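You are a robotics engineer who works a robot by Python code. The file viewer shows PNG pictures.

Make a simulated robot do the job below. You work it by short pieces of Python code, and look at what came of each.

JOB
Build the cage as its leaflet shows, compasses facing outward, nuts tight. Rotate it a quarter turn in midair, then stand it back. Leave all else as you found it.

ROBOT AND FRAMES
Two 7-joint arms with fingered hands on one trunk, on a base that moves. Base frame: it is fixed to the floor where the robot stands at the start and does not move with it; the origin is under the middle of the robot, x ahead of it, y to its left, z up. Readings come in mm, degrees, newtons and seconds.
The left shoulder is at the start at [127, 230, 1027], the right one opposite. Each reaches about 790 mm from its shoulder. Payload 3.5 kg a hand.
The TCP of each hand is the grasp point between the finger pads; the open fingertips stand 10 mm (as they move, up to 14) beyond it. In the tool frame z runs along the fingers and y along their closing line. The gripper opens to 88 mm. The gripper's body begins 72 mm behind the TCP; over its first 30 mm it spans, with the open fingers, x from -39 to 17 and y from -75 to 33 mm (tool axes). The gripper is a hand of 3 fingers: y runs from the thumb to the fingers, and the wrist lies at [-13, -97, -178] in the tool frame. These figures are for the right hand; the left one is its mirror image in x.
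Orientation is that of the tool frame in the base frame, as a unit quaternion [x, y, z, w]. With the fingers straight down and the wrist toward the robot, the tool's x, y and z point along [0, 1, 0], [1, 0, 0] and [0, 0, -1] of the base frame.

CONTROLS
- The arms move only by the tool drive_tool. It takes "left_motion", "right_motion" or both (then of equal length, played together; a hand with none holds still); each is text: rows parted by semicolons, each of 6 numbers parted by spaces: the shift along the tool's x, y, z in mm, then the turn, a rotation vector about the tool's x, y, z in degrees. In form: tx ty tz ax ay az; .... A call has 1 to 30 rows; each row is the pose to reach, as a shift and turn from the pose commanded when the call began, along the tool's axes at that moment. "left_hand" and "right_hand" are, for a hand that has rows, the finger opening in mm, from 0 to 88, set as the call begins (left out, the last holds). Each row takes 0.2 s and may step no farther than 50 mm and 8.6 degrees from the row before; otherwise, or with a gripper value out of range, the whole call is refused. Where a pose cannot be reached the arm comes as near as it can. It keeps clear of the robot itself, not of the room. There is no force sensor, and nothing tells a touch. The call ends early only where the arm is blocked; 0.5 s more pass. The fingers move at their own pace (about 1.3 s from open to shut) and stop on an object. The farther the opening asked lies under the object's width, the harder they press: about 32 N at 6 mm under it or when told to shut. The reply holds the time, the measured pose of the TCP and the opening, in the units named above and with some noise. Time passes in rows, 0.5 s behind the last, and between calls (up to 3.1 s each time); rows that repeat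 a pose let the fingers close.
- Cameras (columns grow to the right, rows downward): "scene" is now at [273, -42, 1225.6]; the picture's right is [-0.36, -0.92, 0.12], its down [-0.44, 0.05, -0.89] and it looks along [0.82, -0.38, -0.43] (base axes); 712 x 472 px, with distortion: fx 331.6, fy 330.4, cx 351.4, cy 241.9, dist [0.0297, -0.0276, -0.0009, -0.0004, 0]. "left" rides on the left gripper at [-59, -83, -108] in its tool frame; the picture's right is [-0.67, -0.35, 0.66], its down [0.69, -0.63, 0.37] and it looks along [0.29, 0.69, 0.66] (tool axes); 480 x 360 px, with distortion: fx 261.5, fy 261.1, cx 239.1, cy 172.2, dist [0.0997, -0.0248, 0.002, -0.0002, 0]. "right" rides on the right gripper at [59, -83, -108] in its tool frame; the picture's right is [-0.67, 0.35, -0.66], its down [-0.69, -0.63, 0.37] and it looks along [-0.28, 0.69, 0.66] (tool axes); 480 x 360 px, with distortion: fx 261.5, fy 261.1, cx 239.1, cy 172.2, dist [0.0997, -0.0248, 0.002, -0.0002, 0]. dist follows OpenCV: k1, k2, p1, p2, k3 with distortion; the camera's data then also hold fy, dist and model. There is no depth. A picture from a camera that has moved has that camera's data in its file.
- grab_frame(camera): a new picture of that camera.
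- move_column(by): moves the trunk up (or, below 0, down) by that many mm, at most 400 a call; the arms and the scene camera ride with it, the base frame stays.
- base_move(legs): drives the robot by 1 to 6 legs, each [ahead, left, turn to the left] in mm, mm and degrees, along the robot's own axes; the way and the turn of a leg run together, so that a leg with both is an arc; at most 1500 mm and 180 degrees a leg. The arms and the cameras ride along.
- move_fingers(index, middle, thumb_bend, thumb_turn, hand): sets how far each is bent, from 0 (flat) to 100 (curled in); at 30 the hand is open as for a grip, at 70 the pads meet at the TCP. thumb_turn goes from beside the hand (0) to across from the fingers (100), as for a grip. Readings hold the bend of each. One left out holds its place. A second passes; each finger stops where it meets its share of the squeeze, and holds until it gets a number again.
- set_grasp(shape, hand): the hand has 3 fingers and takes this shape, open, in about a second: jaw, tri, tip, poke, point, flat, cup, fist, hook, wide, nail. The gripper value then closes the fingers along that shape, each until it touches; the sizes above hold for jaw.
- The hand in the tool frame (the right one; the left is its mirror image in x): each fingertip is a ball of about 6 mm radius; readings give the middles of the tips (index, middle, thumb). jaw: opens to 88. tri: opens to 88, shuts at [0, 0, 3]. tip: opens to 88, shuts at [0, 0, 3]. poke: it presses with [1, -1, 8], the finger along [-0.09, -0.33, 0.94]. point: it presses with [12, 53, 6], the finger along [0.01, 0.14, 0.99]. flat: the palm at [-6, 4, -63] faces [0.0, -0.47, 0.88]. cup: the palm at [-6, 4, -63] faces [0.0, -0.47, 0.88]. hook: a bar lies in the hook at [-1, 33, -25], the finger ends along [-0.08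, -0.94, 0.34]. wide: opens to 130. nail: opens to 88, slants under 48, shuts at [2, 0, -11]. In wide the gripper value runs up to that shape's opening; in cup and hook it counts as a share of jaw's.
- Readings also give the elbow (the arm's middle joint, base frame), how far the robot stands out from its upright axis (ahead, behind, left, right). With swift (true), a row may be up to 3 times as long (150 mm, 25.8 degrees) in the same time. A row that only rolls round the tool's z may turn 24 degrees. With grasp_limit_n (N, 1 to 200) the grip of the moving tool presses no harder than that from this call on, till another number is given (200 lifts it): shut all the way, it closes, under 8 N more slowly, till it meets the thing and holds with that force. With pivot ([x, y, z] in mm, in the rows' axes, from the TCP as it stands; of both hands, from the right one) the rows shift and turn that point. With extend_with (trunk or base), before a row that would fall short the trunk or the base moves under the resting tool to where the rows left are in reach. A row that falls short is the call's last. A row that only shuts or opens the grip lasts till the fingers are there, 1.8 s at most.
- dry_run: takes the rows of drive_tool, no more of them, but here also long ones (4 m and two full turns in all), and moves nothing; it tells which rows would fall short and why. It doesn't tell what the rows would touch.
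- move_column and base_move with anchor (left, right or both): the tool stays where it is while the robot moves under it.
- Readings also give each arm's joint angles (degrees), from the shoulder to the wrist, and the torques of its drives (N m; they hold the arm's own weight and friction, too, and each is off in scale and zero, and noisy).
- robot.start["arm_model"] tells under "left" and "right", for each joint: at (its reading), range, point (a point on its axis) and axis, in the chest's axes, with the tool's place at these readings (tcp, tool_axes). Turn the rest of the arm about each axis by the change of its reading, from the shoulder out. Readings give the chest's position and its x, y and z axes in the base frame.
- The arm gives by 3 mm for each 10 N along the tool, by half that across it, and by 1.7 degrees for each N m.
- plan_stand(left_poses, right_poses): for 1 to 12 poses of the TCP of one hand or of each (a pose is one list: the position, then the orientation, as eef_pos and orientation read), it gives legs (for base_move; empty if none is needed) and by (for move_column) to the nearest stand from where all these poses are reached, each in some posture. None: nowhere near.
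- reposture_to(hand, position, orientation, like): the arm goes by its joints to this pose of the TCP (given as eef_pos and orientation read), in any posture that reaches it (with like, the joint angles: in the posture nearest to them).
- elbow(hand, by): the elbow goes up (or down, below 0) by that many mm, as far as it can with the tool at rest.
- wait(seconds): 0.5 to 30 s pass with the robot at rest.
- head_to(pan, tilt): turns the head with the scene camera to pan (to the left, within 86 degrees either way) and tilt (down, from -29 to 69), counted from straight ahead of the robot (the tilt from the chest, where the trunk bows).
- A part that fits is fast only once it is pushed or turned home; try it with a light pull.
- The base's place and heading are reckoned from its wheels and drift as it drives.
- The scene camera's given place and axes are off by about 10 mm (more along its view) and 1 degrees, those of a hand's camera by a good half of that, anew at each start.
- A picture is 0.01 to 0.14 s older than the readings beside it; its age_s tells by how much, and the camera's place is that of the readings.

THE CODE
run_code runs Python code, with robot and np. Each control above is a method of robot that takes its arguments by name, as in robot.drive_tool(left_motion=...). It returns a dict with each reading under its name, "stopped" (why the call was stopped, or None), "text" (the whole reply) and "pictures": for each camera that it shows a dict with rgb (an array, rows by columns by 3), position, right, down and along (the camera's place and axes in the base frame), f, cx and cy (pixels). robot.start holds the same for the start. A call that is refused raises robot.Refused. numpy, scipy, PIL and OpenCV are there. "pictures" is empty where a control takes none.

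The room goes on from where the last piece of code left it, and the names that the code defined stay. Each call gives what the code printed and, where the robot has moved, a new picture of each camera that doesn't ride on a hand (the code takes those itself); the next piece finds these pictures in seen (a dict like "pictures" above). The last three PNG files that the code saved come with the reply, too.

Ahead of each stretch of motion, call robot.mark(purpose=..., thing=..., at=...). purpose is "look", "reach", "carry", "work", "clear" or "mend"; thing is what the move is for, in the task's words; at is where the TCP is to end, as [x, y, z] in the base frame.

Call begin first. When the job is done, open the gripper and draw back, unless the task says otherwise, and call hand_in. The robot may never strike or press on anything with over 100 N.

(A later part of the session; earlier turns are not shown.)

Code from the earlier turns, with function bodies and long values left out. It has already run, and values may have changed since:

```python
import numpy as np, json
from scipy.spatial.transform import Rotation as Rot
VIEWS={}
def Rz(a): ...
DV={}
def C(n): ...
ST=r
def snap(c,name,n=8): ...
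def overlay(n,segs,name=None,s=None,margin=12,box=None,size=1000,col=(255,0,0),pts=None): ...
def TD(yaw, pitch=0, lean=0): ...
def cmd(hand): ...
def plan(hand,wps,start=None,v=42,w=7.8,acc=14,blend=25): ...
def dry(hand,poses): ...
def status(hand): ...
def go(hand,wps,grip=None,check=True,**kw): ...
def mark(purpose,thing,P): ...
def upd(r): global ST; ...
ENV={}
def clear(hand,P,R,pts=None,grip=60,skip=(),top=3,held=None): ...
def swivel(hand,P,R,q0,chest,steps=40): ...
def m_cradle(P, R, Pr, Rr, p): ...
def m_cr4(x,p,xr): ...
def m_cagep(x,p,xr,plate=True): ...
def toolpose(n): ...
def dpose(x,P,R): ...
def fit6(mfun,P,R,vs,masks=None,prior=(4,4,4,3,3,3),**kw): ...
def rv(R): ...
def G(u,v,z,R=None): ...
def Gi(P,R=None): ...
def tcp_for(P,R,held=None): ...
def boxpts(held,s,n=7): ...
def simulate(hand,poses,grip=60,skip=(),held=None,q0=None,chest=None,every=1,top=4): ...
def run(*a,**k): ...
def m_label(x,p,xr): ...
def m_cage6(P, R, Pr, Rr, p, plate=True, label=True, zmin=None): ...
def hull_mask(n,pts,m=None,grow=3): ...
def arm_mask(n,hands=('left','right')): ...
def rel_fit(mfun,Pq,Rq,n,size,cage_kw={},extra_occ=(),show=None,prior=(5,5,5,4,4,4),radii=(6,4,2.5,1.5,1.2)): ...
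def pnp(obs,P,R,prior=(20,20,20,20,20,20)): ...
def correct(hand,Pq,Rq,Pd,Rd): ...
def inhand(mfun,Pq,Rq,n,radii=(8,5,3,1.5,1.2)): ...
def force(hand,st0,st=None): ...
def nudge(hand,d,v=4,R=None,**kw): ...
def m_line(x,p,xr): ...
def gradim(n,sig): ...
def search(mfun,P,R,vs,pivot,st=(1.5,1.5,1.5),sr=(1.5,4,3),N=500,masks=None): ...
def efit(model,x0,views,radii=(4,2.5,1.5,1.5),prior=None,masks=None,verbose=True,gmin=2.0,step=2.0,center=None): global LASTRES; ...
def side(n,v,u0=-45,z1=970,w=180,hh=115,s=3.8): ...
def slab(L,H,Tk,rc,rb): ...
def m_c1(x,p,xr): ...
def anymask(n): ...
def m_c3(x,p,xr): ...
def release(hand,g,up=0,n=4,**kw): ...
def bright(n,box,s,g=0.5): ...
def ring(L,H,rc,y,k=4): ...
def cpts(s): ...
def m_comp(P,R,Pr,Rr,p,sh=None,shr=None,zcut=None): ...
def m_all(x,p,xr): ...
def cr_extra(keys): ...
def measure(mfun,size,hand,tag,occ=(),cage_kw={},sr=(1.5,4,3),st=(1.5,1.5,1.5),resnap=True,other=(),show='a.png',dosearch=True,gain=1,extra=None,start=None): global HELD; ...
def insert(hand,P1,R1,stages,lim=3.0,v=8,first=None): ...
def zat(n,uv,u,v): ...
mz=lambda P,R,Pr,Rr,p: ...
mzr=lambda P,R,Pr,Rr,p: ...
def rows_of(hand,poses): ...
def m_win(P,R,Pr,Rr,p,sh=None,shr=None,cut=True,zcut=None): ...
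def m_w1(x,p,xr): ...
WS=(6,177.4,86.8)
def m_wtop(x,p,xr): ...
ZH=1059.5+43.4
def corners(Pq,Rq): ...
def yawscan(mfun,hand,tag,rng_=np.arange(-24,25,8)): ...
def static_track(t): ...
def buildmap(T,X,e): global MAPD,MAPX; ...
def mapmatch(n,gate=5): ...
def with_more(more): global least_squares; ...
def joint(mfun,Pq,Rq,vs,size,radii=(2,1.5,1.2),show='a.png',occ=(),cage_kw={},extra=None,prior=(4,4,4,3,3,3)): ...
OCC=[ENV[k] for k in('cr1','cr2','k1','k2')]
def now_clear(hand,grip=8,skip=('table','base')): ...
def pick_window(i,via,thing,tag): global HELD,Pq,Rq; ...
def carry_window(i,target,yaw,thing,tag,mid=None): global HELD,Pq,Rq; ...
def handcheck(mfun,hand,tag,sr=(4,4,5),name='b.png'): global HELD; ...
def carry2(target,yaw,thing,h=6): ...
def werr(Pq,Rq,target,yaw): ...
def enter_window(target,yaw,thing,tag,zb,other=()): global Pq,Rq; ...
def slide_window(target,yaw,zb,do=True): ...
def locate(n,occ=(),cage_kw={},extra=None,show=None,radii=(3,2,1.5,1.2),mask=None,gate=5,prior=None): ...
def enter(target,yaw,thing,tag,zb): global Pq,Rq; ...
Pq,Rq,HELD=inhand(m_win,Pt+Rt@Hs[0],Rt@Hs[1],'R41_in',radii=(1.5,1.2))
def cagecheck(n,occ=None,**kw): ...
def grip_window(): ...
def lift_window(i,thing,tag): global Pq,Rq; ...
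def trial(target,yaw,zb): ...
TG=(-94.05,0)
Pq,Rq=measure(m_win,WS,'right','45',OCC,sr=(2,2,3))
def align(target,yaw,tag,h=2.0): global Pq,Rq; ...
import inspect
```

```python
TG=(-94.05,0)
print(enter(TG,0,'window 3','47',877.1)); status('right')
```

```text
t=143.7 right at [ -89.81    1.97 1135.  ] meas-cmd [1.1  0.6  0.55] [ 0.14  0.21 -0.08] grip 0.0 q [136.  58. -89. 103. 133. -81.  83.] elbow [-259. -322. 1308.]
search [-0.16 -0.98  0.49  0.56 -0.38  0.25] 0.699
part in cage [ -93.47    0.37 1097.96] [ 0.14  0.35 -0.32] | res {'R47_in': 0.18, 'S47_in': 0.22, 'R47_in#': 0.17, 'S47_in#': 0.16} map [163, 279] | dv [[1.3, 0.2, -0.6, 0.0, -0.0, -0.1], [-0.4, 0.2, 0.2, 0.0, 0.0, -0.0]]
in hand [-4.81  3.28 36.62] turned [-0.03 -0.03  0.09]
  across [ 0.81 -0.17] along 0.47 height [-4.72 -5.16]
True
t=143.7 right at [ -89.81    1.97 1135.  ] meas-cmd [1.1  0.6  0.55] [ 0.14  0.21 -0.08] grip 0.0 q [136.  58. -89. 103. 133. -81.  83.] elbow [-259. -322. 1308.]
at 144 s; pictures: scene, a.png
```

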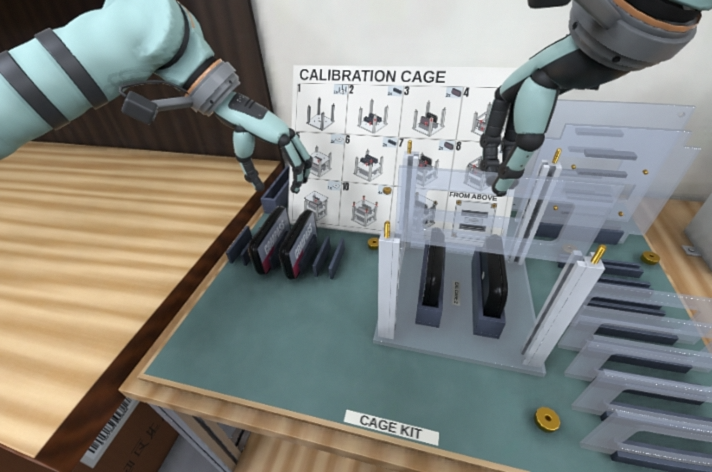

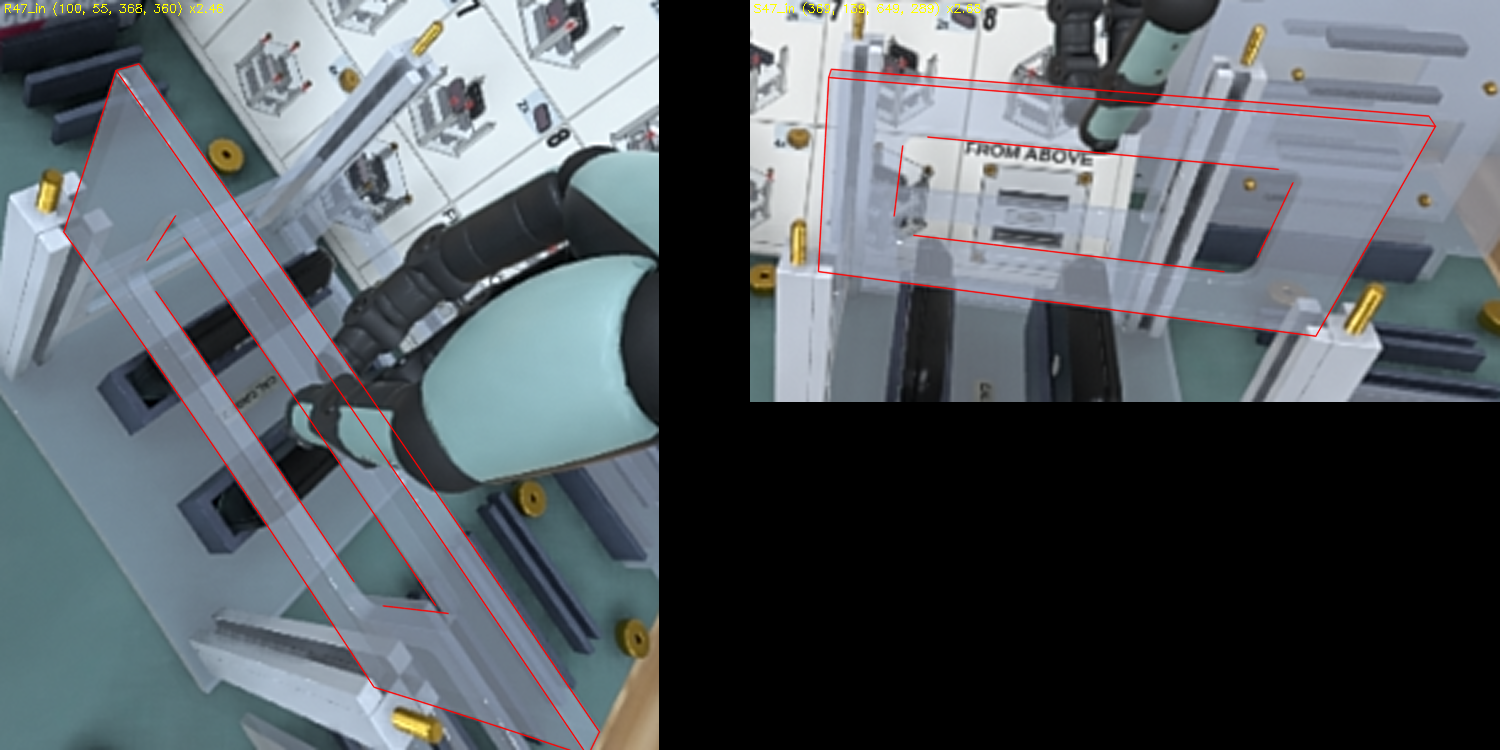

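```python
slide_window(TG,0,877.1)
Pq,Rq=measure(m_win,WS,'right','48',OCC,sr=(2,2,1.5),st=(.7,.7,1))
print(Gi(Pq)); print(ENV)
```

```text
sim 11 rows, ik err 0.0 q [119.  54. -97. 117.  98. -63.  95.] elbow [-211. -322. 1231.] [(15, 'idx0', 'k2', 10), (16, 'mid0', 'k1', 10), (19, 'neck', 'postFR', 10), (20, 'idx1', 'k2', 8)]
halfway give [-0.74  0.78  0.5 ] [(62, 'thumb0', 'postFR'), (64, 'idx0', 'postFL'), (67, 'palm', 'studFR')]
t=146.5 right at [-91.83   1.9  958.2 ] meas-cmd [-0.13  0.8   2.69] [0.28 0.12 0.06] grip 0.0 q [119.  54. -97. 117.  98. -62.  96.] elbow [-213. -326. 1237.]
[(16, 'idx0', 'k2'), (18, 'mid0', 'k1'), (20, 'neck', 'postFR')] [[5.1, 5.6, 0.2], [-10.8, 0.8, -0.7], [3.3, -8.3, 2.9]]
search [ 0.09  0.05 -0.17  0.78 -0.37  0.48] 0.718
part in cage [-94.07   0.58 920.08] [ 1.46 -0.34  0.91] | res {'R48': 0.28, 'S48': 0.19, 'R48#': 0.18, 'S48#': 0.17} map [33, 310] | dv [[-0.3, -0.1, -1.2, -0.1, -0.1, -0.1], [-0.3, -0.0, 0.1, 0.0, -0.0, -0.0]]
in hand [-4.23  4.43 37.15] turned [-0.45  0.87 -0.92]
[-94.07   0.58 920.08]
{'postFL': (array([-93.5 ,  96.05, 968.4 ]), array([[1., 0., 0.],
       [0., 1., 0.],
       [0., 0., 1.]]), array([ 22. ,  22. , 182.4])), 'studFL': (array([ -97.  ,   99.55, 1070.  ]), array([[1., 0., 0.],
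       [0., 1., 0.],
       [0., 0., 1.]]), array([ 6,  6, 23])), 'postFR': (array([-93.5 , -91.95, 968.4 ]), array([[1., 0., 0.],
       [0., 1., 0.],
       [0., 0., 1.]]), array([ 22. ,  22. , 182.4])), 'studFR': (array([ -97.  ,  -95.45, 1070.  ]), array([[1., 0., 0.],
       [0., 1., 0.],
       [0., 0., 1.]]), array([ 6,  6, 23])), 'postBL': (array([ 94.5 ,  96.05, 968.4 ]), array([[1., 0., 0.],
       [0., 1., 0.],
       [0., 0., 1.]]), array([ 22. ,  22. , 182.4])), 'studBL': (array([  98.  ,   99.55, 1070.  ]), array([[1., 0., 0.],
       [0., 1., 0.],
       [0., 0., 1.]]), array([ 6,  6, 23])), 'postBR': (array([ 94.5 , -91.95, 968.4 ]), array([[1., 0., 0.],
       [0., 1., 0.],
       [0., 0., 1.]]), array([ 22. ,  22. , 182.4])), 'studBR': (array([  98.  ,  -95.45, 1070.  ]), array([[1., 0., 0.],
       [0., 1., 0.],
       [0., 0., 1.]]), array([ 6,  6, 23])), 'table': (array([  40. , -400. ,  848.9]), array([[1., 0., 0.],
       [0., 1., 0.],
       [0., 0., 1.]]), array([ 590, 1640,   40])), 'base': (array([  0. ,   0. , 873.8]), array([[1., 0., 0.],
       [0., 1., 0.],
       [0., 0., 1.]]), array([222, 222,  10])), 'desk': (array([  0, 937, 860]), array([[1., 0., 0.],
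       [0., 1., 0.],
       [0., 0., 1.]]), array([ 700, 1000,   42])), 'wall': (array([ 385,    0, 1200]), array([[1., 0., 0.],
       [0., 1., 0.],
       [0., 0., 1.]]), array([ 100, 3000, 1000])), 'deskback': (array([ 387,  937, 1200]), array([[1., 0., 0.],
       [0., 1., 0.],
       [0., 0., 1.]]), array([  60, 1000,  700])), 'leaflet': (array([ 199. ,  131.5, 1003. ]), array([[ 0.86,  0.  ,  0.5 ],
       [ 0.  ,  1.  ,  0.  ],
       [-0.5 ,  0.  ,  0.86]]), array([  4, 420, 302])), 'comp2': (array([ 34. , 276.8, 907. ]), array([[ 1., -0.,  0.],
       [ 0.,  1.,  0.],
       [ 0.,  0.,  1.]]), array([132,  21,  77])), 'comp3': (array([ 34. , 331.8, 907. ]), array([[ 1., -0.,  0.],
       [ 0.,  1.,  0.],
       [ 0.,  0.,  1.]]), array([132,  21,  77])), 'win1': (array([-184.32, -224.3 ,  911.6 ]), array([[1., 0., 0.],
       [0., 1., 0.],
       [0., 0., 1.]]), array([  6. , 177.4,  86.8])), 'win2': (array([-142.37, -224.05,  911.6 ]), array([[1., 0., 0.],
       [0., 1., 0.],
       [0., 0., 1.]]), array([  6. , 177.4,  86.8])), 'win3': (array([-100.18, -223.76,  911.6 ]), array([[1., 0., 0.],
       [0., 1., 0.],
       [0., 0., 1.]]), array([  6. , 177.4,  86.8])), 'win4': (array([ -58.21, -223.75,  911.6 ]), array([[1., 0., 0.],
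       [0., 1., 0.],
       [0., 0., 1.]]), array([  6. , 177.4,  86.8])), 'win5': (array([ -16.11, -223.37,  911.6 ]), array([[1., 0., 0.],
       [0., 1., 0.],
       [0., 0., 1.]]), array([  6. , 177.4,  86.8])), 'deck': (array([ 191. , -203.5,  973.5]), array([[1., 0., 0.],
       [0., 1., 0.],
       [0., 0., 1.]]), array([  8, 210, 210])), 'lid': (array([ 262. , -203.5,  979.5]), array([[1., 0., 0.],
       [0., 1., 0.],
       [0., 0., 1.]]), array([  8, 222, 222])), 'crC': (array([222. , 391. , 887.9]), array([[1., 0., 0.],
       [0., 1., 0.],
       [0., 0., 1.]]), array([146,  34,  38])), 'logger': (array([ 230, -750,  990]), array([[1., 0., 0.],
       [0., 1., 0.],
       [0., 0., 1.]]), array([220, 700, 260])), 'cr1': (array([  0.64, -37.95, 897.  ]), array([[ 1., -0.,  0.],
       [ 0.,  1.,  0.],
       [ 0.,  0.,  1.]]), array([146,  34,  38])), 'cr2': (array([  0.36,  42.05, 897.  ]), array([[ 1., -0.,  0.],
       [ 0.,  1.,  0.],
       [ 0.,  0.,  1.]]), array([146,  34,  38])), 'k1': (array([  0.64, -38.55, 924.3 ]), array([[ 1., -0.,  0.],
       [ 0.,  1.,  0.],
       [ 0.,  0.,  1.]]), array([132,  21,  77])), 'k2': (array([  0.66,  42.35, 924.3 ]), array([[ 1., -0.,  0.],
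       [ 0.,  1.,  0.],
       [ 0.,  0.,  1.]]), array([132,  21,  77])), 'leaffoot': (array([222, 131, 869]), array([[1., 0., 0.],
       [0., 1., 0.],
       [0., 0., 1.]]), array([192, 420,   4])), 'wB': (array([ 94.41,   2.56, 921.73]), array([[ 1., -0.,  0.],
       [ 0.,  1.,  0.],
       [ 0.,  0.,  1.]]), array([  6. , 177.4,  86.8])), 'wL': (array([  0.16,  96.4 , 921.73]), array([[-0., -1.,  0.],
       [ 1., -0.,  0.],
       [ 0.,  0.,  1.]]), array([  6. , 177.4,  86.8]))}
at 147 s; pictures: scene, a.png
```

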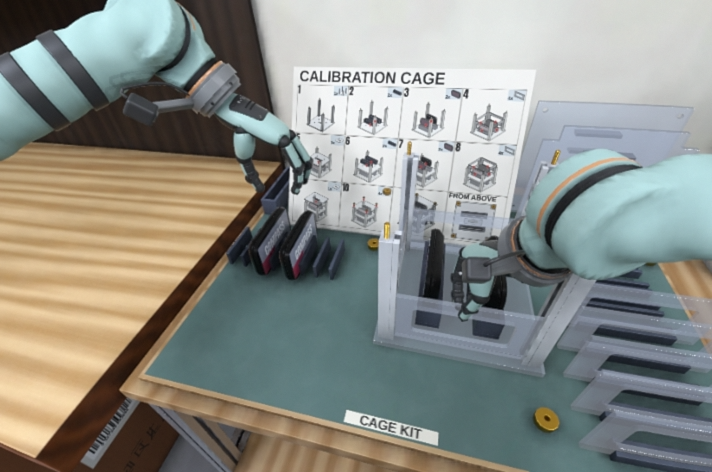

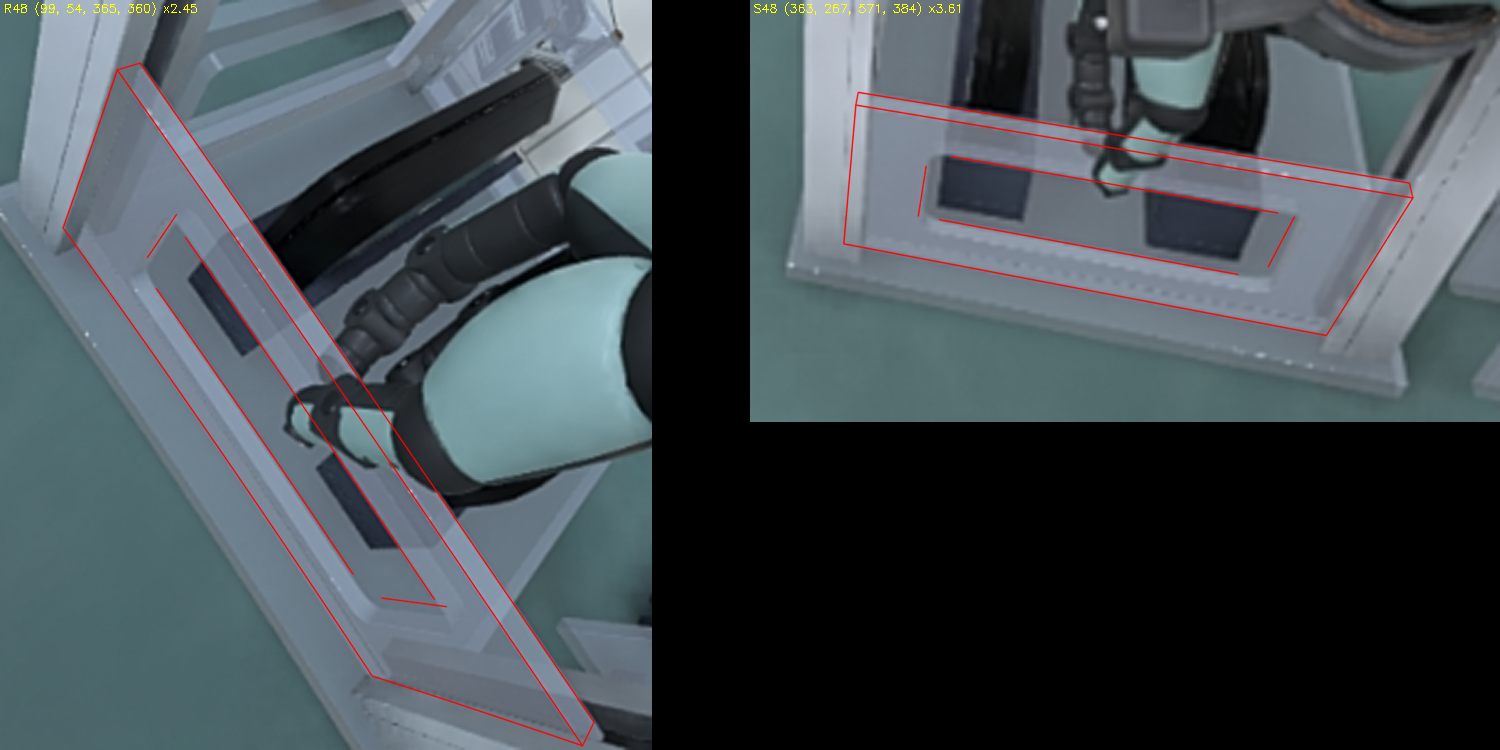

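```python
ENV['wF']=(*G(-94.05,0,920.5,Rz(0)),np.array([6,177.4,86.8]))
mark('clear','window 3',cmd('right')[0]+[0,0,150])
release('right',24,up=1.5,n=3)
print(now_clear('right'),ST['right_fingertips'])
P0,R0=cmd('right'); print(P0,rv(R0@TD(0).T))
w=ENV['win5']; gW=np.array([w[0][0]+1.5,w[0][1]+1,w[0][2]+37.3]); RW=TD(0.1)
via=[(P0+[0,0,40],R0,20),([P0[0],P0[1],1120],None),([-40,-215,1120],RW)]
p=plan('right',via+[(gW+[0,0,55],RW),(gW,RW,15)],blend=30); simulate('right',p,24,skip=('table','base','win5','wF')); print(dry('right',p))
```

```text
t=147.6 right at [-92.88   1.53 957.4 ] meas-cmd [-1.19  0.43  0.39] [-0.2   0.07  0.11] grip 21.8 q [119.  54. -97. 117.  98. -63.  96.] elbow [-212. -322. 1234.]
[(-1, 'idx1', 'wF'), (16, 'idx0', 'k2'), (17, 'mid0', 'k1')] [[6.2, 19.6, 2.9], [-11.5, 13.8, 1.7], [1.3, -18.2, 2.8]]
[-91.7    1.1  957.01] [ 6.81 11.02 18.04]
sim 19 rows, ik err 0.0 q [ 112.   81. -103.  117.   83.  -63.   88.] elbow [-296. -438. 1213.] [(12, 'thumb1', 'win4', 18), (16, 'idx1', 'k2', 0), (21, 'mid1', 'k1', 0), (27, 'neck', 'postFR', 0)]
dry right 19 every row is in reach
True
at 148 s; pictures: scene
```

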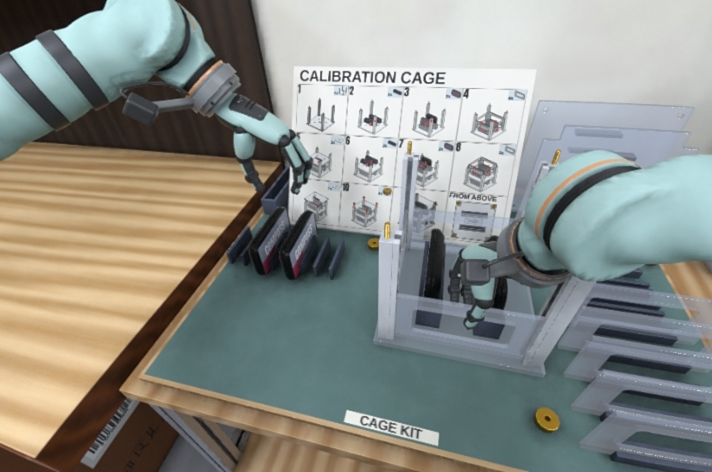

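```python
pick_window(5,via,'window 4','49')
```

```text
sim 19 rows, ik err 0.0 q [ 112.   81. -103.  117.   83.  -63.   88.] elbow [-296. -438. 1213.] [(6, 'thumb1', 'wF', 0), (12, 'thumb1', 'win4', 18), (16, 'idx1', 'k2', 0), (16, 'idx1', 'wF', 1)]
dry right 19 every row is in reach
t=152.5 right at [ -14.64 -221.27  949.8 ] meas-cmd [-0.03  1.1   0.9 ] [-0.09 -0.08  0.18] grip 23.8 q [ 112.   81. -102.  118.   83.  -64.   89.] elbow [-298. -442. 1214.]
search [ 0.62  1.85 -0.7   0.22 -0.6  -0.13] 0.707
window in tool [-2.27 -2.94 38.04] [ 0.32 -0.3   0.16]
at 152 s; pictures: scene, b.png
```

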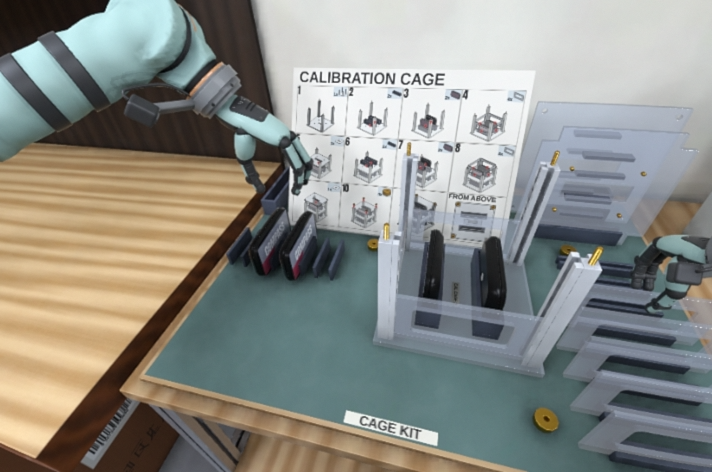

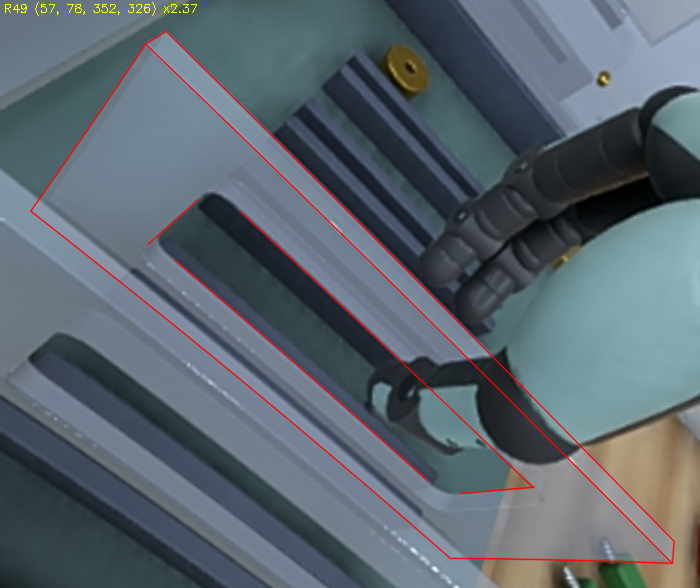

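```python
def grip_window(i=76,m=71,t=75):
    upd(robot.move_fingers(index=i,middle=m,thumb_bend=t,hand='right')); print(ST['right_fingertips'],ST['right_bend'])
grip_window(); lift_window(5,'window 4','50'); print(HELD[0],rv(Rq))
```

```text
[[5.6, 7.3, 1.3], [-9.6, 7.1, 3.8], [0.7, -6.3, 1.7]] [71.0, 68.0, 70.0, 100.0]
[[5.9, 7.0, 0.0], [-6.8, 6.1, 2.6], [3.2, -6.4, 2.6]] [71.0, 70.0, 70.0, 100.0]
search [ 2.2   1.12  0.26  0.49 -4.87 -6.59] 0.85
in hand [-0.79  2.27 37.72] turned [-4.75  0.65  6.41] {'R50': (521, 0.14)}
[-0.79  2.27 37.72] [ 0.85 -5.01 -6.36]
at 155 s; pictures: scene, b.png
```

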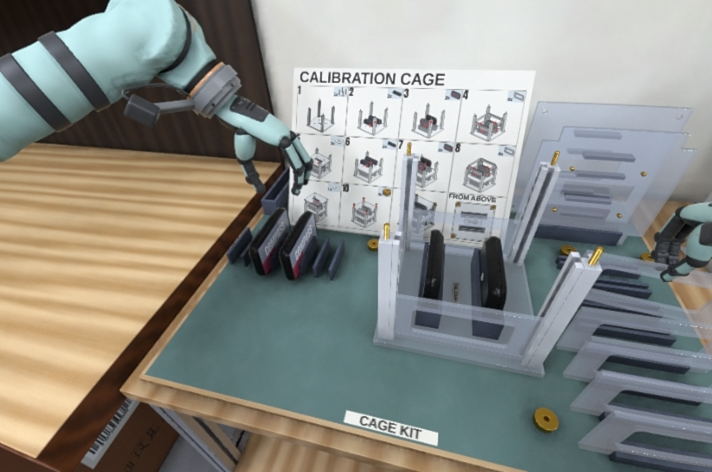

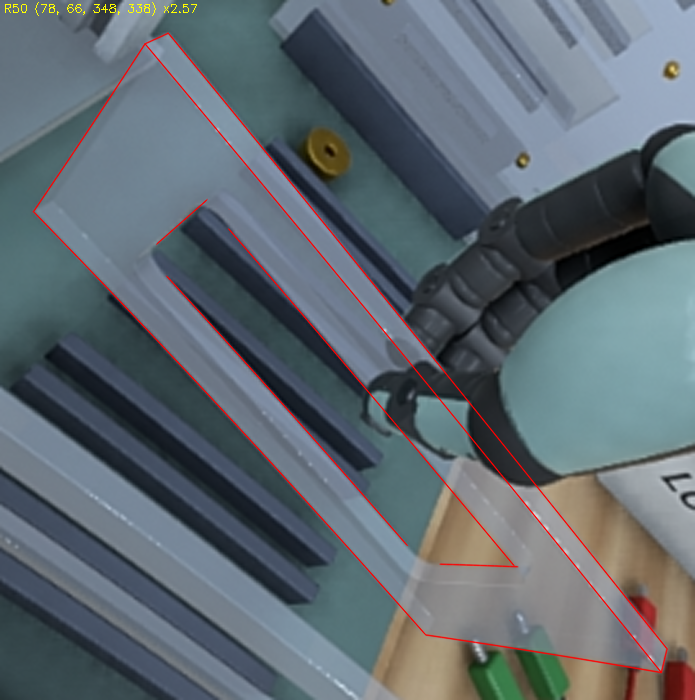

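```python
TG=(0,-94.05); print(trial(TG,90,877.1))
```

```text
sim 23 rows, ik err 0.0 q [ 106.   47.  -49.   62.  157. -124.   -5.] elbow [-190. -306. 1191.] [(6, 'held', 'studBR', 21), (6, 'held', 'studFR', 21), (7, 'held', 'postBR', 22), (7, 'held', 'postFR', 22), (31, 'held', 'win4', 0)]
sim 7 rows, ik err 0.0 q [  80.   46.  -45.   79.  134. -104.  -17.] elbow [-198. -342. 1067.] [(18, 'mid0', 'k1', 6), (32, 'mid1', 'k1', 5), (41, 'mid1', 'cr1', 6), (50, 'neck', 'postBR', 6)]
dry right 30 every row is in reach
True
at 155 s; pictures: scene
```

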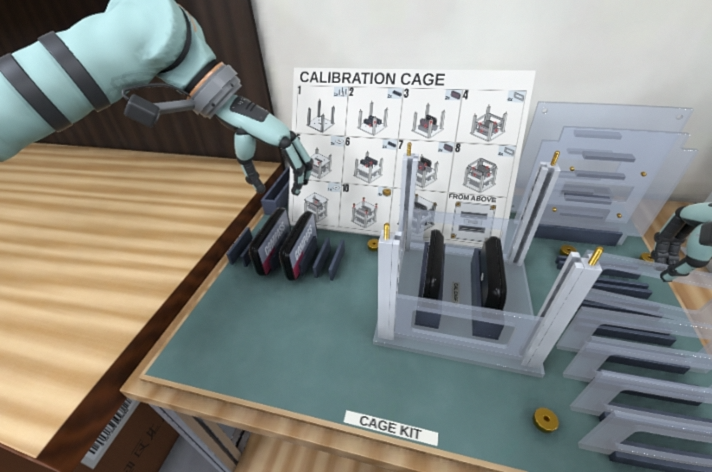

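```python
carry2(TG,90,'window 4')
Pq,Rq=measure(m_win,WS,'right','51',OCC,sr=(4,4,6),st=(2,2,1.5))
a,l,z=werr(Pq,Rq,TG,90); print('  across',a,'along %.2f'%l,'height',z-1059.5)
```

```text
sim 23 rows, ik err 0.0 q [ 106.   47.  -49.   62.  158. -124.   -5.] elbow [-190. -306. 1192.] [(6, 'held', 'studBR', 21), (6, 'held', 'studFR', 21), (7, 'held', 'postBR', 22), (7, 'held', 'postFR', 22), (31, 'held', 'win4', 0), (50, 'thumb1', 'win4', 0)]
dry right 23 every row is in reach
t=160.3 right at [  -1.03  -90.66 1148.3 ] meas-cmd [-0.34  0.15  0.4 ] [ 0.2   0.08 -0.19] grip 0.0 q [ 108.   48.  -52.   63.  159. -122.   -5.] elbow [-193. -313. 1199.]
[[5.9, 7.0, 0.0], [-6.6, 5.5, 1.6], [3.1, -7.3, 2.5]] [71.0, 71.0, 70.0, 100.0]
search [-0.73 -0.92  0.6   2.17 -1.14 -3.38] 0.67
part in cage [   0.68  -91.76 1110.17] [ 0.92 -2.05 86.65] | res {'R51': 0.16, 'S51': 0.11, 'R51#': 0.15, 'S51#': 0.17} map [54, 314] | dv [[0.3, 1.2, 0.0, -0.0, 0.1, -0.0], [-0.5, -0.0, 0.1, -0.0, 0.0, -0.0]]
in hand [-1.42  2.96 37.73] turned [-1.63 -0.77  3.22]
  across [ 8.9  -1.47] along -1.28 height [6.25 8.34]
at 160 s; pictures: scene, a.png
```

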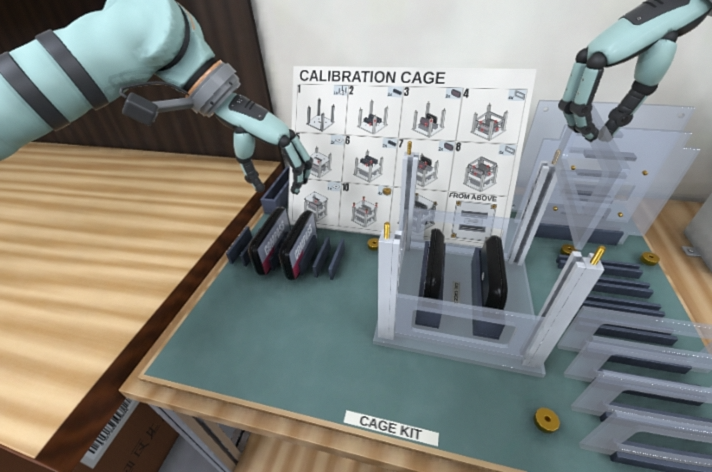

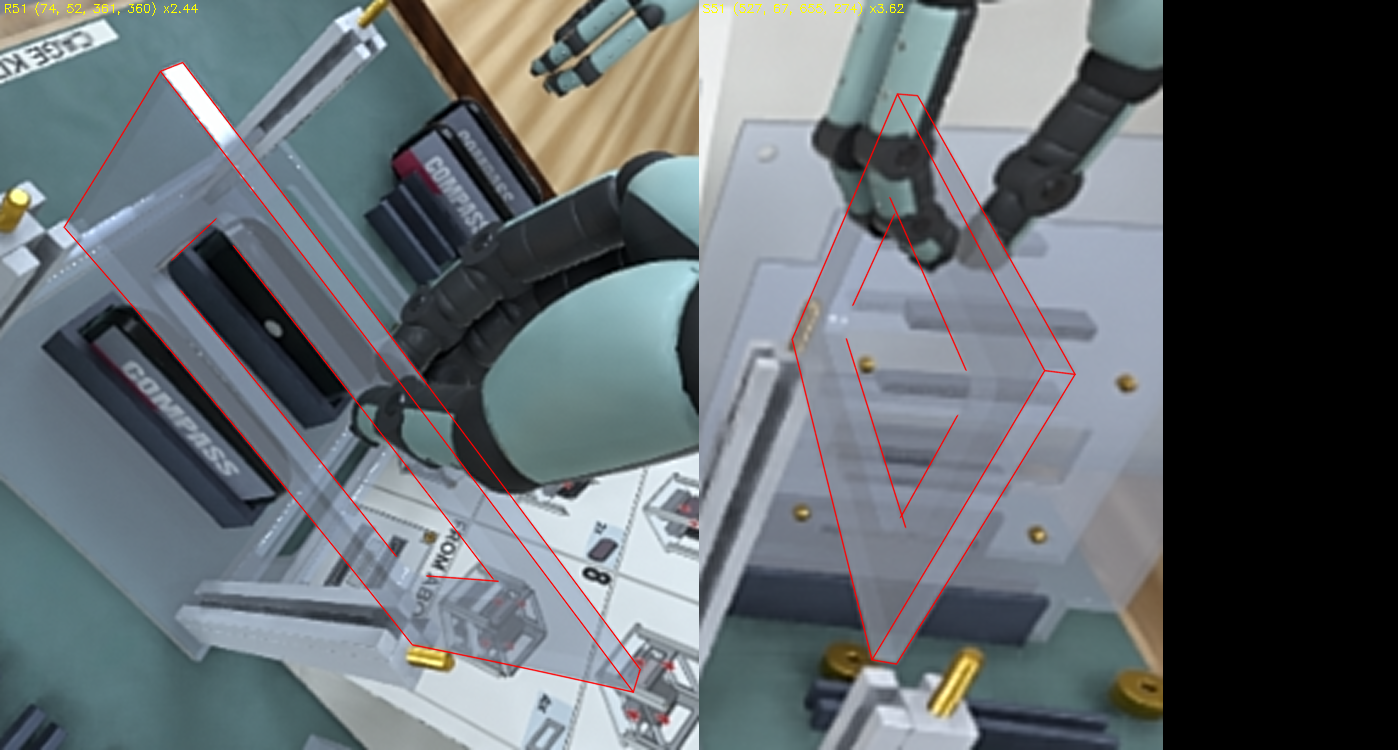

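```python
print(align(TG,90,'52'))
```

```text
t=161.1 right at [  -0.5   -91.33 1143.6 ] meas-cmd [0.35 0.66 0.92] [ 0.01 -0.05 -0.2 ] grip 0.0 q [ 108.   47.  -54.   61.  161. -126.   -6.] elbow [-191. -304. 1199.]
[[5.9, 7.0, 0.0], [-6.6, 5.5, 1.6], [3.1, -7.3, 2.5]] [71.0, 71.0, 70.0, 100.0]
search [ 1.3   0.32 -0.21  0.17 -0.5  -0.26] 0.607
part in cage [   0.58  -94.49 1104.71] [-0.01 -1.31 89.93] | res {'R52': 0.29, 'S52': 0.3, 'R52#': 0.14, 'S52#': 0.17} map [51, 319] | dv [[2.0, 0.5, 0.4, -0.1, 0.1, -0.0], [-0.5, 0.0, 0.1, 0.0, 0.0, -0.0]]
in hand [-1.45  2.81 38.08] turned [-0.74 -0.91 -0.09]
  across [0.3  0.07] along -1.22 height [0.51 3.12]
True
at 161 s; pictures: scene, a.png
```

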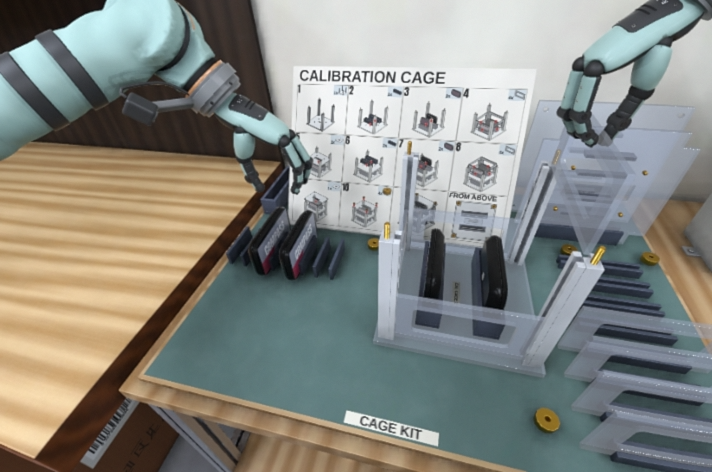

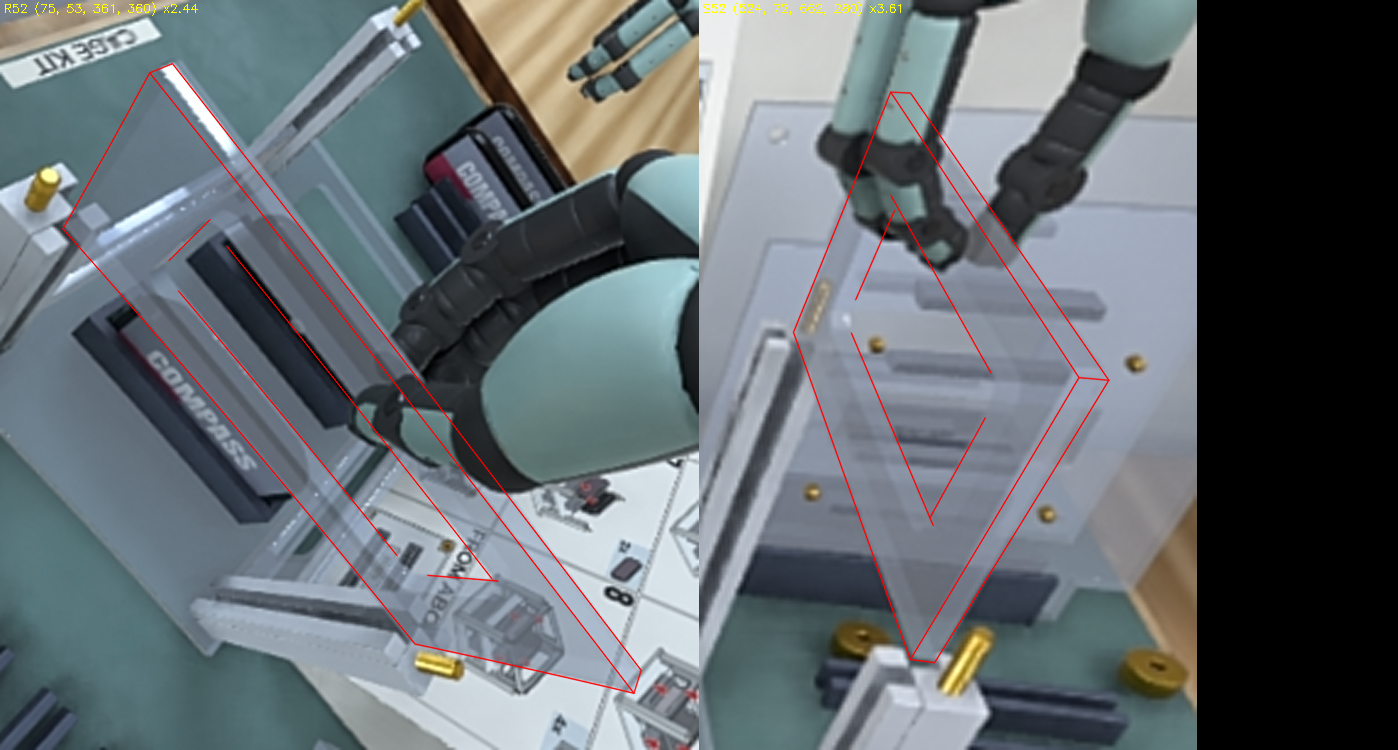

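```python
HELD=(np.array([-1.42,2.96,37.73]), Rot.from_rotvec(-np.radians([-0.74,-0.91,-0.09])).as_matrix()@HELD[1])
Pq,Rq=measure(m_win,WS,'right','52',OCC,resnap=False,dosearch=False)
a,l,z=werr(Pq,Rq,TG,90); print('  across',a,'along %.2f'%l,'height',z-1059.5)
```

```text
part in cage [  -0.56  -94.99 1104.51] [-0.18 -1.22 90.08] | res {'R52': 0.3, 'S52': 0.2, 'R52#': 0.14, 'S52#': 0.16} map [51, 319] | dv [[1.4, 0.4, 0.8, -0.1, 0.2, -0.0], [-0.6, -0.4, -0.0, -0.0, 0.0, -0.0]]
in hand [-0.4   2.38 37.81] turned [-0.56 -0.89 -0.25]
  across [-0.55 -0.32] along -0.11 height [0.24 2.99]
at 161 s; pictures: a.png
```

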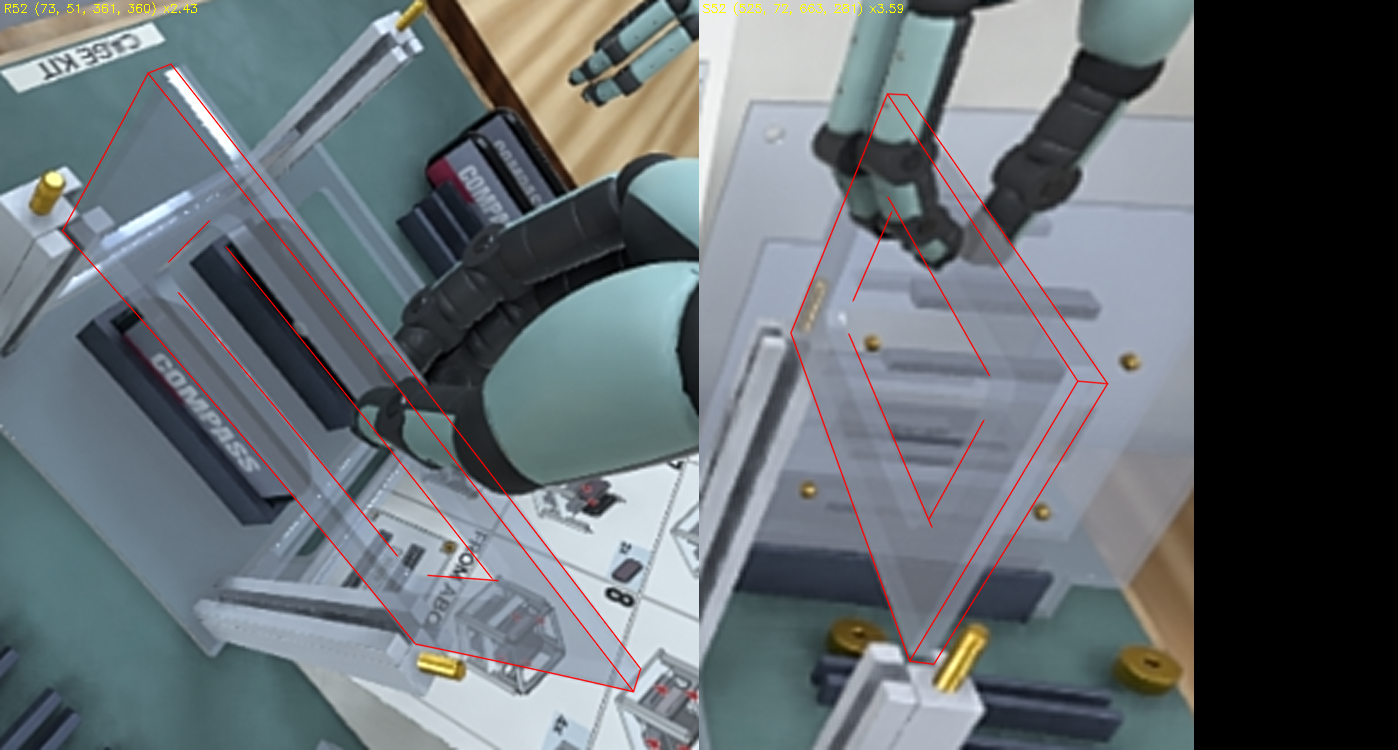

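```python
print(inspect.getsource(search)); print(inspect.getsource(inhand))
n='R52'; DV[n]=np.zeros(6); Pt,Rt=toolpose(n)
for k in range(3):
    Pa,Ra=search(m_win,Pt+Rt@HELD[0],Rt@HELD[1],[n],Pt,sr=(3,3,3),st=(1.5,1.5,1),N=1500)
    Pa,Ra,H=inhand(m_win,Pa,Ra,n,radii=(2,1.5)); print(H[0],rv(H[1]@HELD[1].T),LASTRES,Gi(Pa),rv(Ra))
overlay(n,m_win(Pa,Ra,Pa,Ra,C(n)),'b.png',size=900)
```

```text
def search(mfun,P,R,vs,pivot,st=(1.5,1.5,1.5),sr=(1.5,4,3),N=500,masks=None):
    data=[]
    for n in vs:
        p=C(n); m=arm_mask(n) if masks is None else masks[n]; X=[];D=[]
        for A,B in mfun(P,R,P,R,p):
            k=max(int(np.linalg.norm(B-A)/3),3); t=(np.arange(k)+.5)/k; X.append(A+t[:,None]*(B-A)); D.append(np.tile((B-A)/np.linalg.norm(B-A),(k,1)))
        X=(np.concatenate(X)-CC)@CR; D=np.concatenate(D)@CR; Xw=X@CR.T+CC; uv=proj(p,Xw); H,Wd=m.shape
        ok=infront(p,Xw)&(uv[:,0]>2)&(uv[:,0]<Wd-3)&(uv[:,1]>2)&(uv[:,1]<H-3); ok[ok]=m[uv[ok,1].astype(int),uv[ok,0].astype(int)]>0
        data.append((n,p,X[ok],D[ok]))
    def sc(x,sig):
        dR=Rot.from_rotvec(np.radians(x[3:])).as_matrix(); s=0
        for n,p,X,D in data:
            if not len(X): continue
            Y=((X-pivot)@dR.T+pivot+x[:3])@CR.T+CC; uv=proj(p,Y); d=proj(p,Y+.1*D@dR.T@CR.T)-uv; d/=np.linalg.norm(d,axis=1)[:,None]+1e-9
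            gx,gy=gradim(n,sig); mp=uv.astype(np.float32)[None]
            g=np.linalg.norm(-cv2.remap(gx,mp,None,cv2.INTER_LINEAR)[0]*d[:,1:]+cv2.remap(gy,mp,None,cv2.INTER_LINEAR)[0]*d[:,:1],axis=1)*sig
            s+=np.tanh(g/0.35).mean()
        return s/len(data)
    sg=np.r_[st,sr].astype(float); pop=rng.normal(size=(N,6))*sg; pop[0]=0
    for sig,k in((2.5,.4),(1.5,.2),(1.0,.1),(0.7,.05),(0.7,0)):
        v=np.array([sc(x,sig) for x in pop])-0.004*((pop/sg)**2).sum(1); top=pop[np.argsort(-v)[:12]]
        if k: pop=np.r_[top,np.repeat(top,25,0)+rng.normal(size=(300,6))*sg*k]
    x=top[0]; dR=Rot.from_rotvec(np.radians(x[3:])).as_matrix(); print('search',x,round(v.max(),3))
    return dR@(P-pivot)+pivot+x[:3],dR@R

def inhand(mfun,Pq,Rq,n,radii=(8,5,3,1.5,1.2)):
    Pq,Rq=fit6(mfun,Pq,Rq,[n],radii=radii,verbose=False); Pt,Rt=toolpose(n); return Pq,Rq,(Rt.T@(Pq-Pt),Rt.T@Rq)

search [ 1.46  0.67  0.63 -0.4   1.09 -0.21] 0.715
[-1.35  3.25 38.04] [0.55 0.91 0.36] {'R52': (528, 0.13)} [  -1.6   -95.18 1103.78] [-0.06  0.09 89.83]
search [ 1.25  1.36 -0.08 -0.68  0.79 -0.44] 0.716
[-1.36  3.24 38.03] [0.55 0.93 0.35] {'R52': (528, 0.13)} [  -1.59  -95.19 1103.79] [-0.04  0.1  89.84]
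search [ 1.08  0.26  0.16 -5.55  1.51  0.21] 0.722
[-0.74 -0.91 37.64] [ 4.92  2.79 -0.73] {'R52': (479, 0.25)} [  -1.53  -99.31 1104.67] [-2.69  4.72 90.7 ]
at 161 s; pictures: b.png
```

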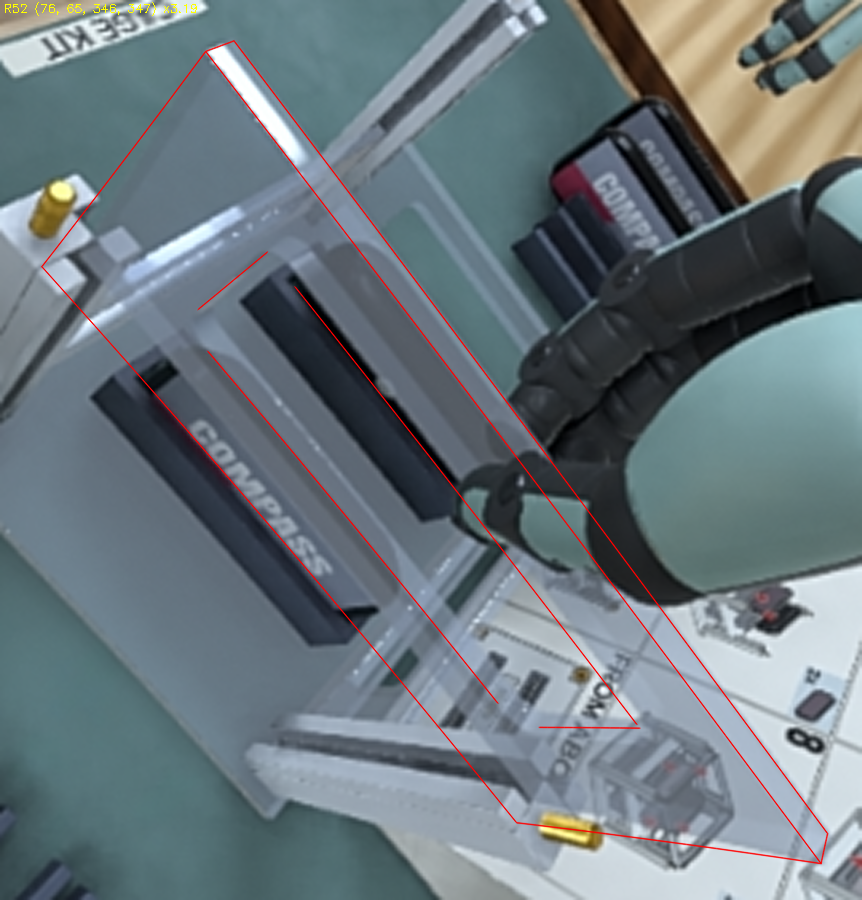

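```python
H0=(np.array([-1.35,3.25,38.04]),Rot.from_rotvec(np.radians([0.55,0.92,0.36])).as_matrix()@HELD[1]); HELD=H0
Pq,Rq=measure(m_win,WS,'right','52',OCC,resnap=False,dosearch=False)
a,l,z=werr(Pq,Rq,TG,90); print('  across',a,'along %.2f'%l,'height',z-1059.5)
```

```text
part in cage [  -0.56  -94.98 1104.52] [-0.17 -1.23 90.07] | res {'R52': 0.29, 'S52': 0.2, 'R52#': 0.15, 'S52#': 0.16} map [51, 319] | dv [[1.4, 0.4, 0.8, -0.1, 0.2, -0.0], [-0.6, -0.4, -0.0, -0.0, 0.0, -0.0]]
in hand [-0.4   2.39 37.81] turned [-0.56 -0.92 -0.35]
  across [-0.53 -0.32] along -0.11 height [0.25 3.  ]
at 161 s; pictures: a.png
```

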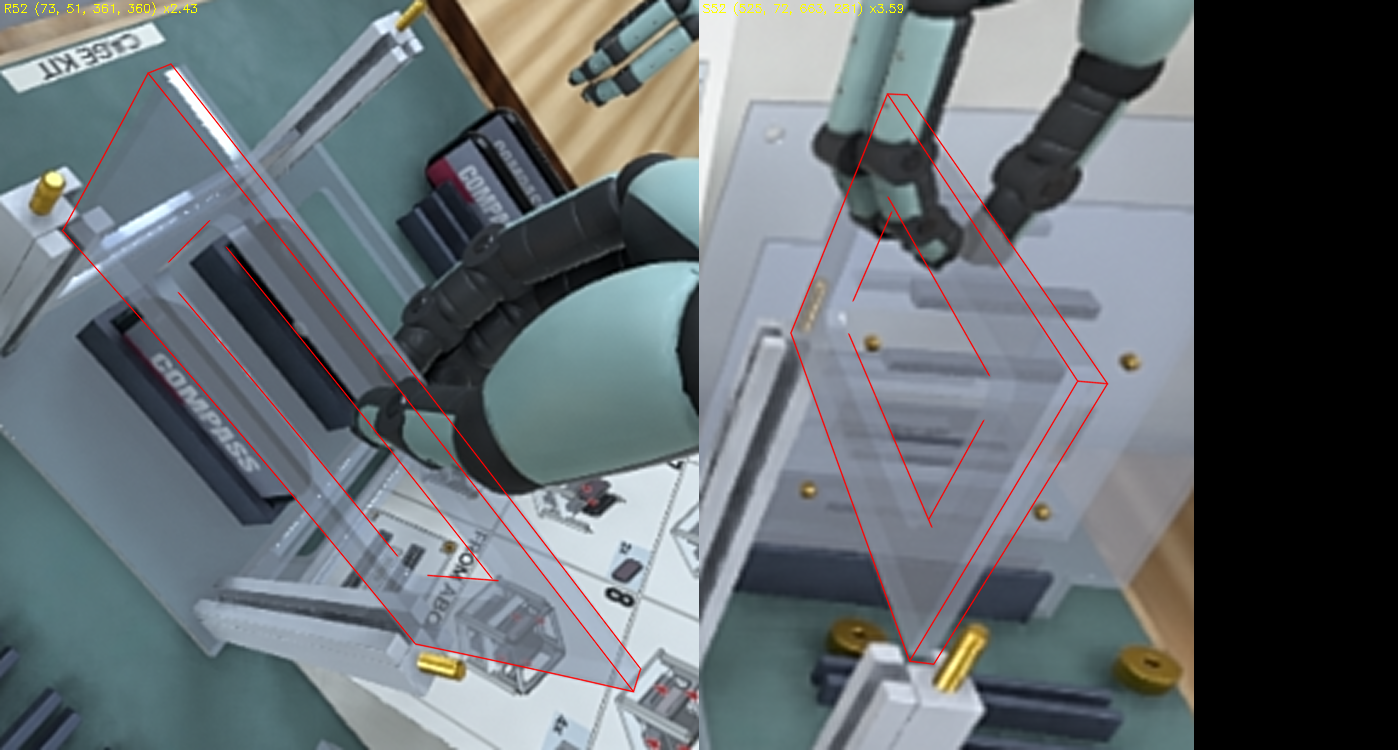

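```python
src=inspect.getsource(joint).replace("prior=(4,4,4,3,3,3)):","prior=(4,4,4,3,3,3),H=None):").replace("    dv0={n:DV[n].copy() for n in vs}\n","    dv0={n:DV[n].copy() for n in vs}\n    if H is not None:\n        Pt,Rt=toolpose(vs[0]); Pq,Rq=Pt+Rt@H[0],Rt@H[1]\n")
JOINT_SRC=src; exec(src)
def measure(mfun,size,hand,tag,occ=(),cage_kw={},sr=(1.5,4,3),st=(1.5,1.5,1.5),resnap=True,other=(),show='a.png',dosearch=True,gain=1,extra=None,start=None):
    global HELD
    n=hand[0].upper()+tag; s='S'+tag; vs=[n,s]+[o[0].upper()+tag for o in other]
    if resnap:
        snap(hand,n); snap('scene',s)
        for o in other: snap(o,o[0].upper()+tag)
    for v in vs:
        DV[v]=np.zeros(6); g=VIEWS[v].get('gain',1)
        if g!=gain: VIEWS[v]=dict(VIEWS[v],rgb=VIEWS[v]['rgb']*gain/g,gain=gain)
    Pt,Rt=toolpose(n); Pq,Rq=(Pt+Rt@HELD[0],Rt@HELD[1]) if start is None else start
    if dosearch:
        best=None
        for c in [(Pq,Rq),search(mfun,Pq,Rq,vs,Pt,st=st,sr=sr),search(mfun,Pq,Rq,[n],Pt,st=st,sr=sr)]:
            a,b,H=inhand(mfun,*c,n,radii=(2,1.5)); k,r=LASTRES[n]; print('  cand',H[0],rv(H[1]@HELD[1].T),k,r)
            if best is None or k/r>best[0]: best=(k/r,a,b)
        Pq,Rq=best[1:]
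    Pq,Rq=joint(mfun,Pq,Rq,vs,size,occ=occ,cage_kw=cage_kw,show=show,radii=(2,1.5,1.2),extra=extra,H=(Rt.T@(Pq-Pt),Rt.T@Rq))
    Pt,Rt=toolpose(n); H=(Rt.T@(Pq-Pt),Rt.T@Rq); print('in hand',H[0],'turned',rv(H[1]@HELD[1].T)); HELD=H
    return Pq,Rq
HELD=H0
Pq,Rq=measure(m_win,WS,'right','52',OCC,resnap=False,sr=(1.5,1.5,2),st=(.7,.7,.7))
a,l,z=werr(Pq,Rq,TG,90); print('  across',a,'along %.2f'%l,'height',z-1059.5)
```

```text
search [ 0.33  0.07 -0.03  0.17 -0.34 -0.31] 0.61
search [ 0.13  0.03 -0.05  0.03 -0.14  0.03] 0.726
  cand [-1.35  3.24 38.04] [ 0.    0.01 -0.01] 528 0.12
  cand [-1.35  3.24 38.04] [ 0.   -0.01  0.01] 526 0.12
  cand [-1.35  3.23 38.03] [ 0.    0.   -0.01] 528 0.12
part in cage [   0.49  -94.12 1104.8 ] [ 0.06  0.02 89.71] | res {'R52': 0.14, 'S52': 0.17, 'R52#': 0.14, 'S52#': 0.17} map [51, 319] | dv [[1.9, 0.5, 0.5, -0.1, 0.1, -0.0], [-0.5, -0.0, 0.1, 0.0, 0.0, -0.0]]
in hand [-1.44  3.13 37.88] turned [-0.08  0.1  -0.09]
  across [ 0.4 -0.5] along -0.46 height [1.97 1.82]
at 161 s; pictures: a.png
```

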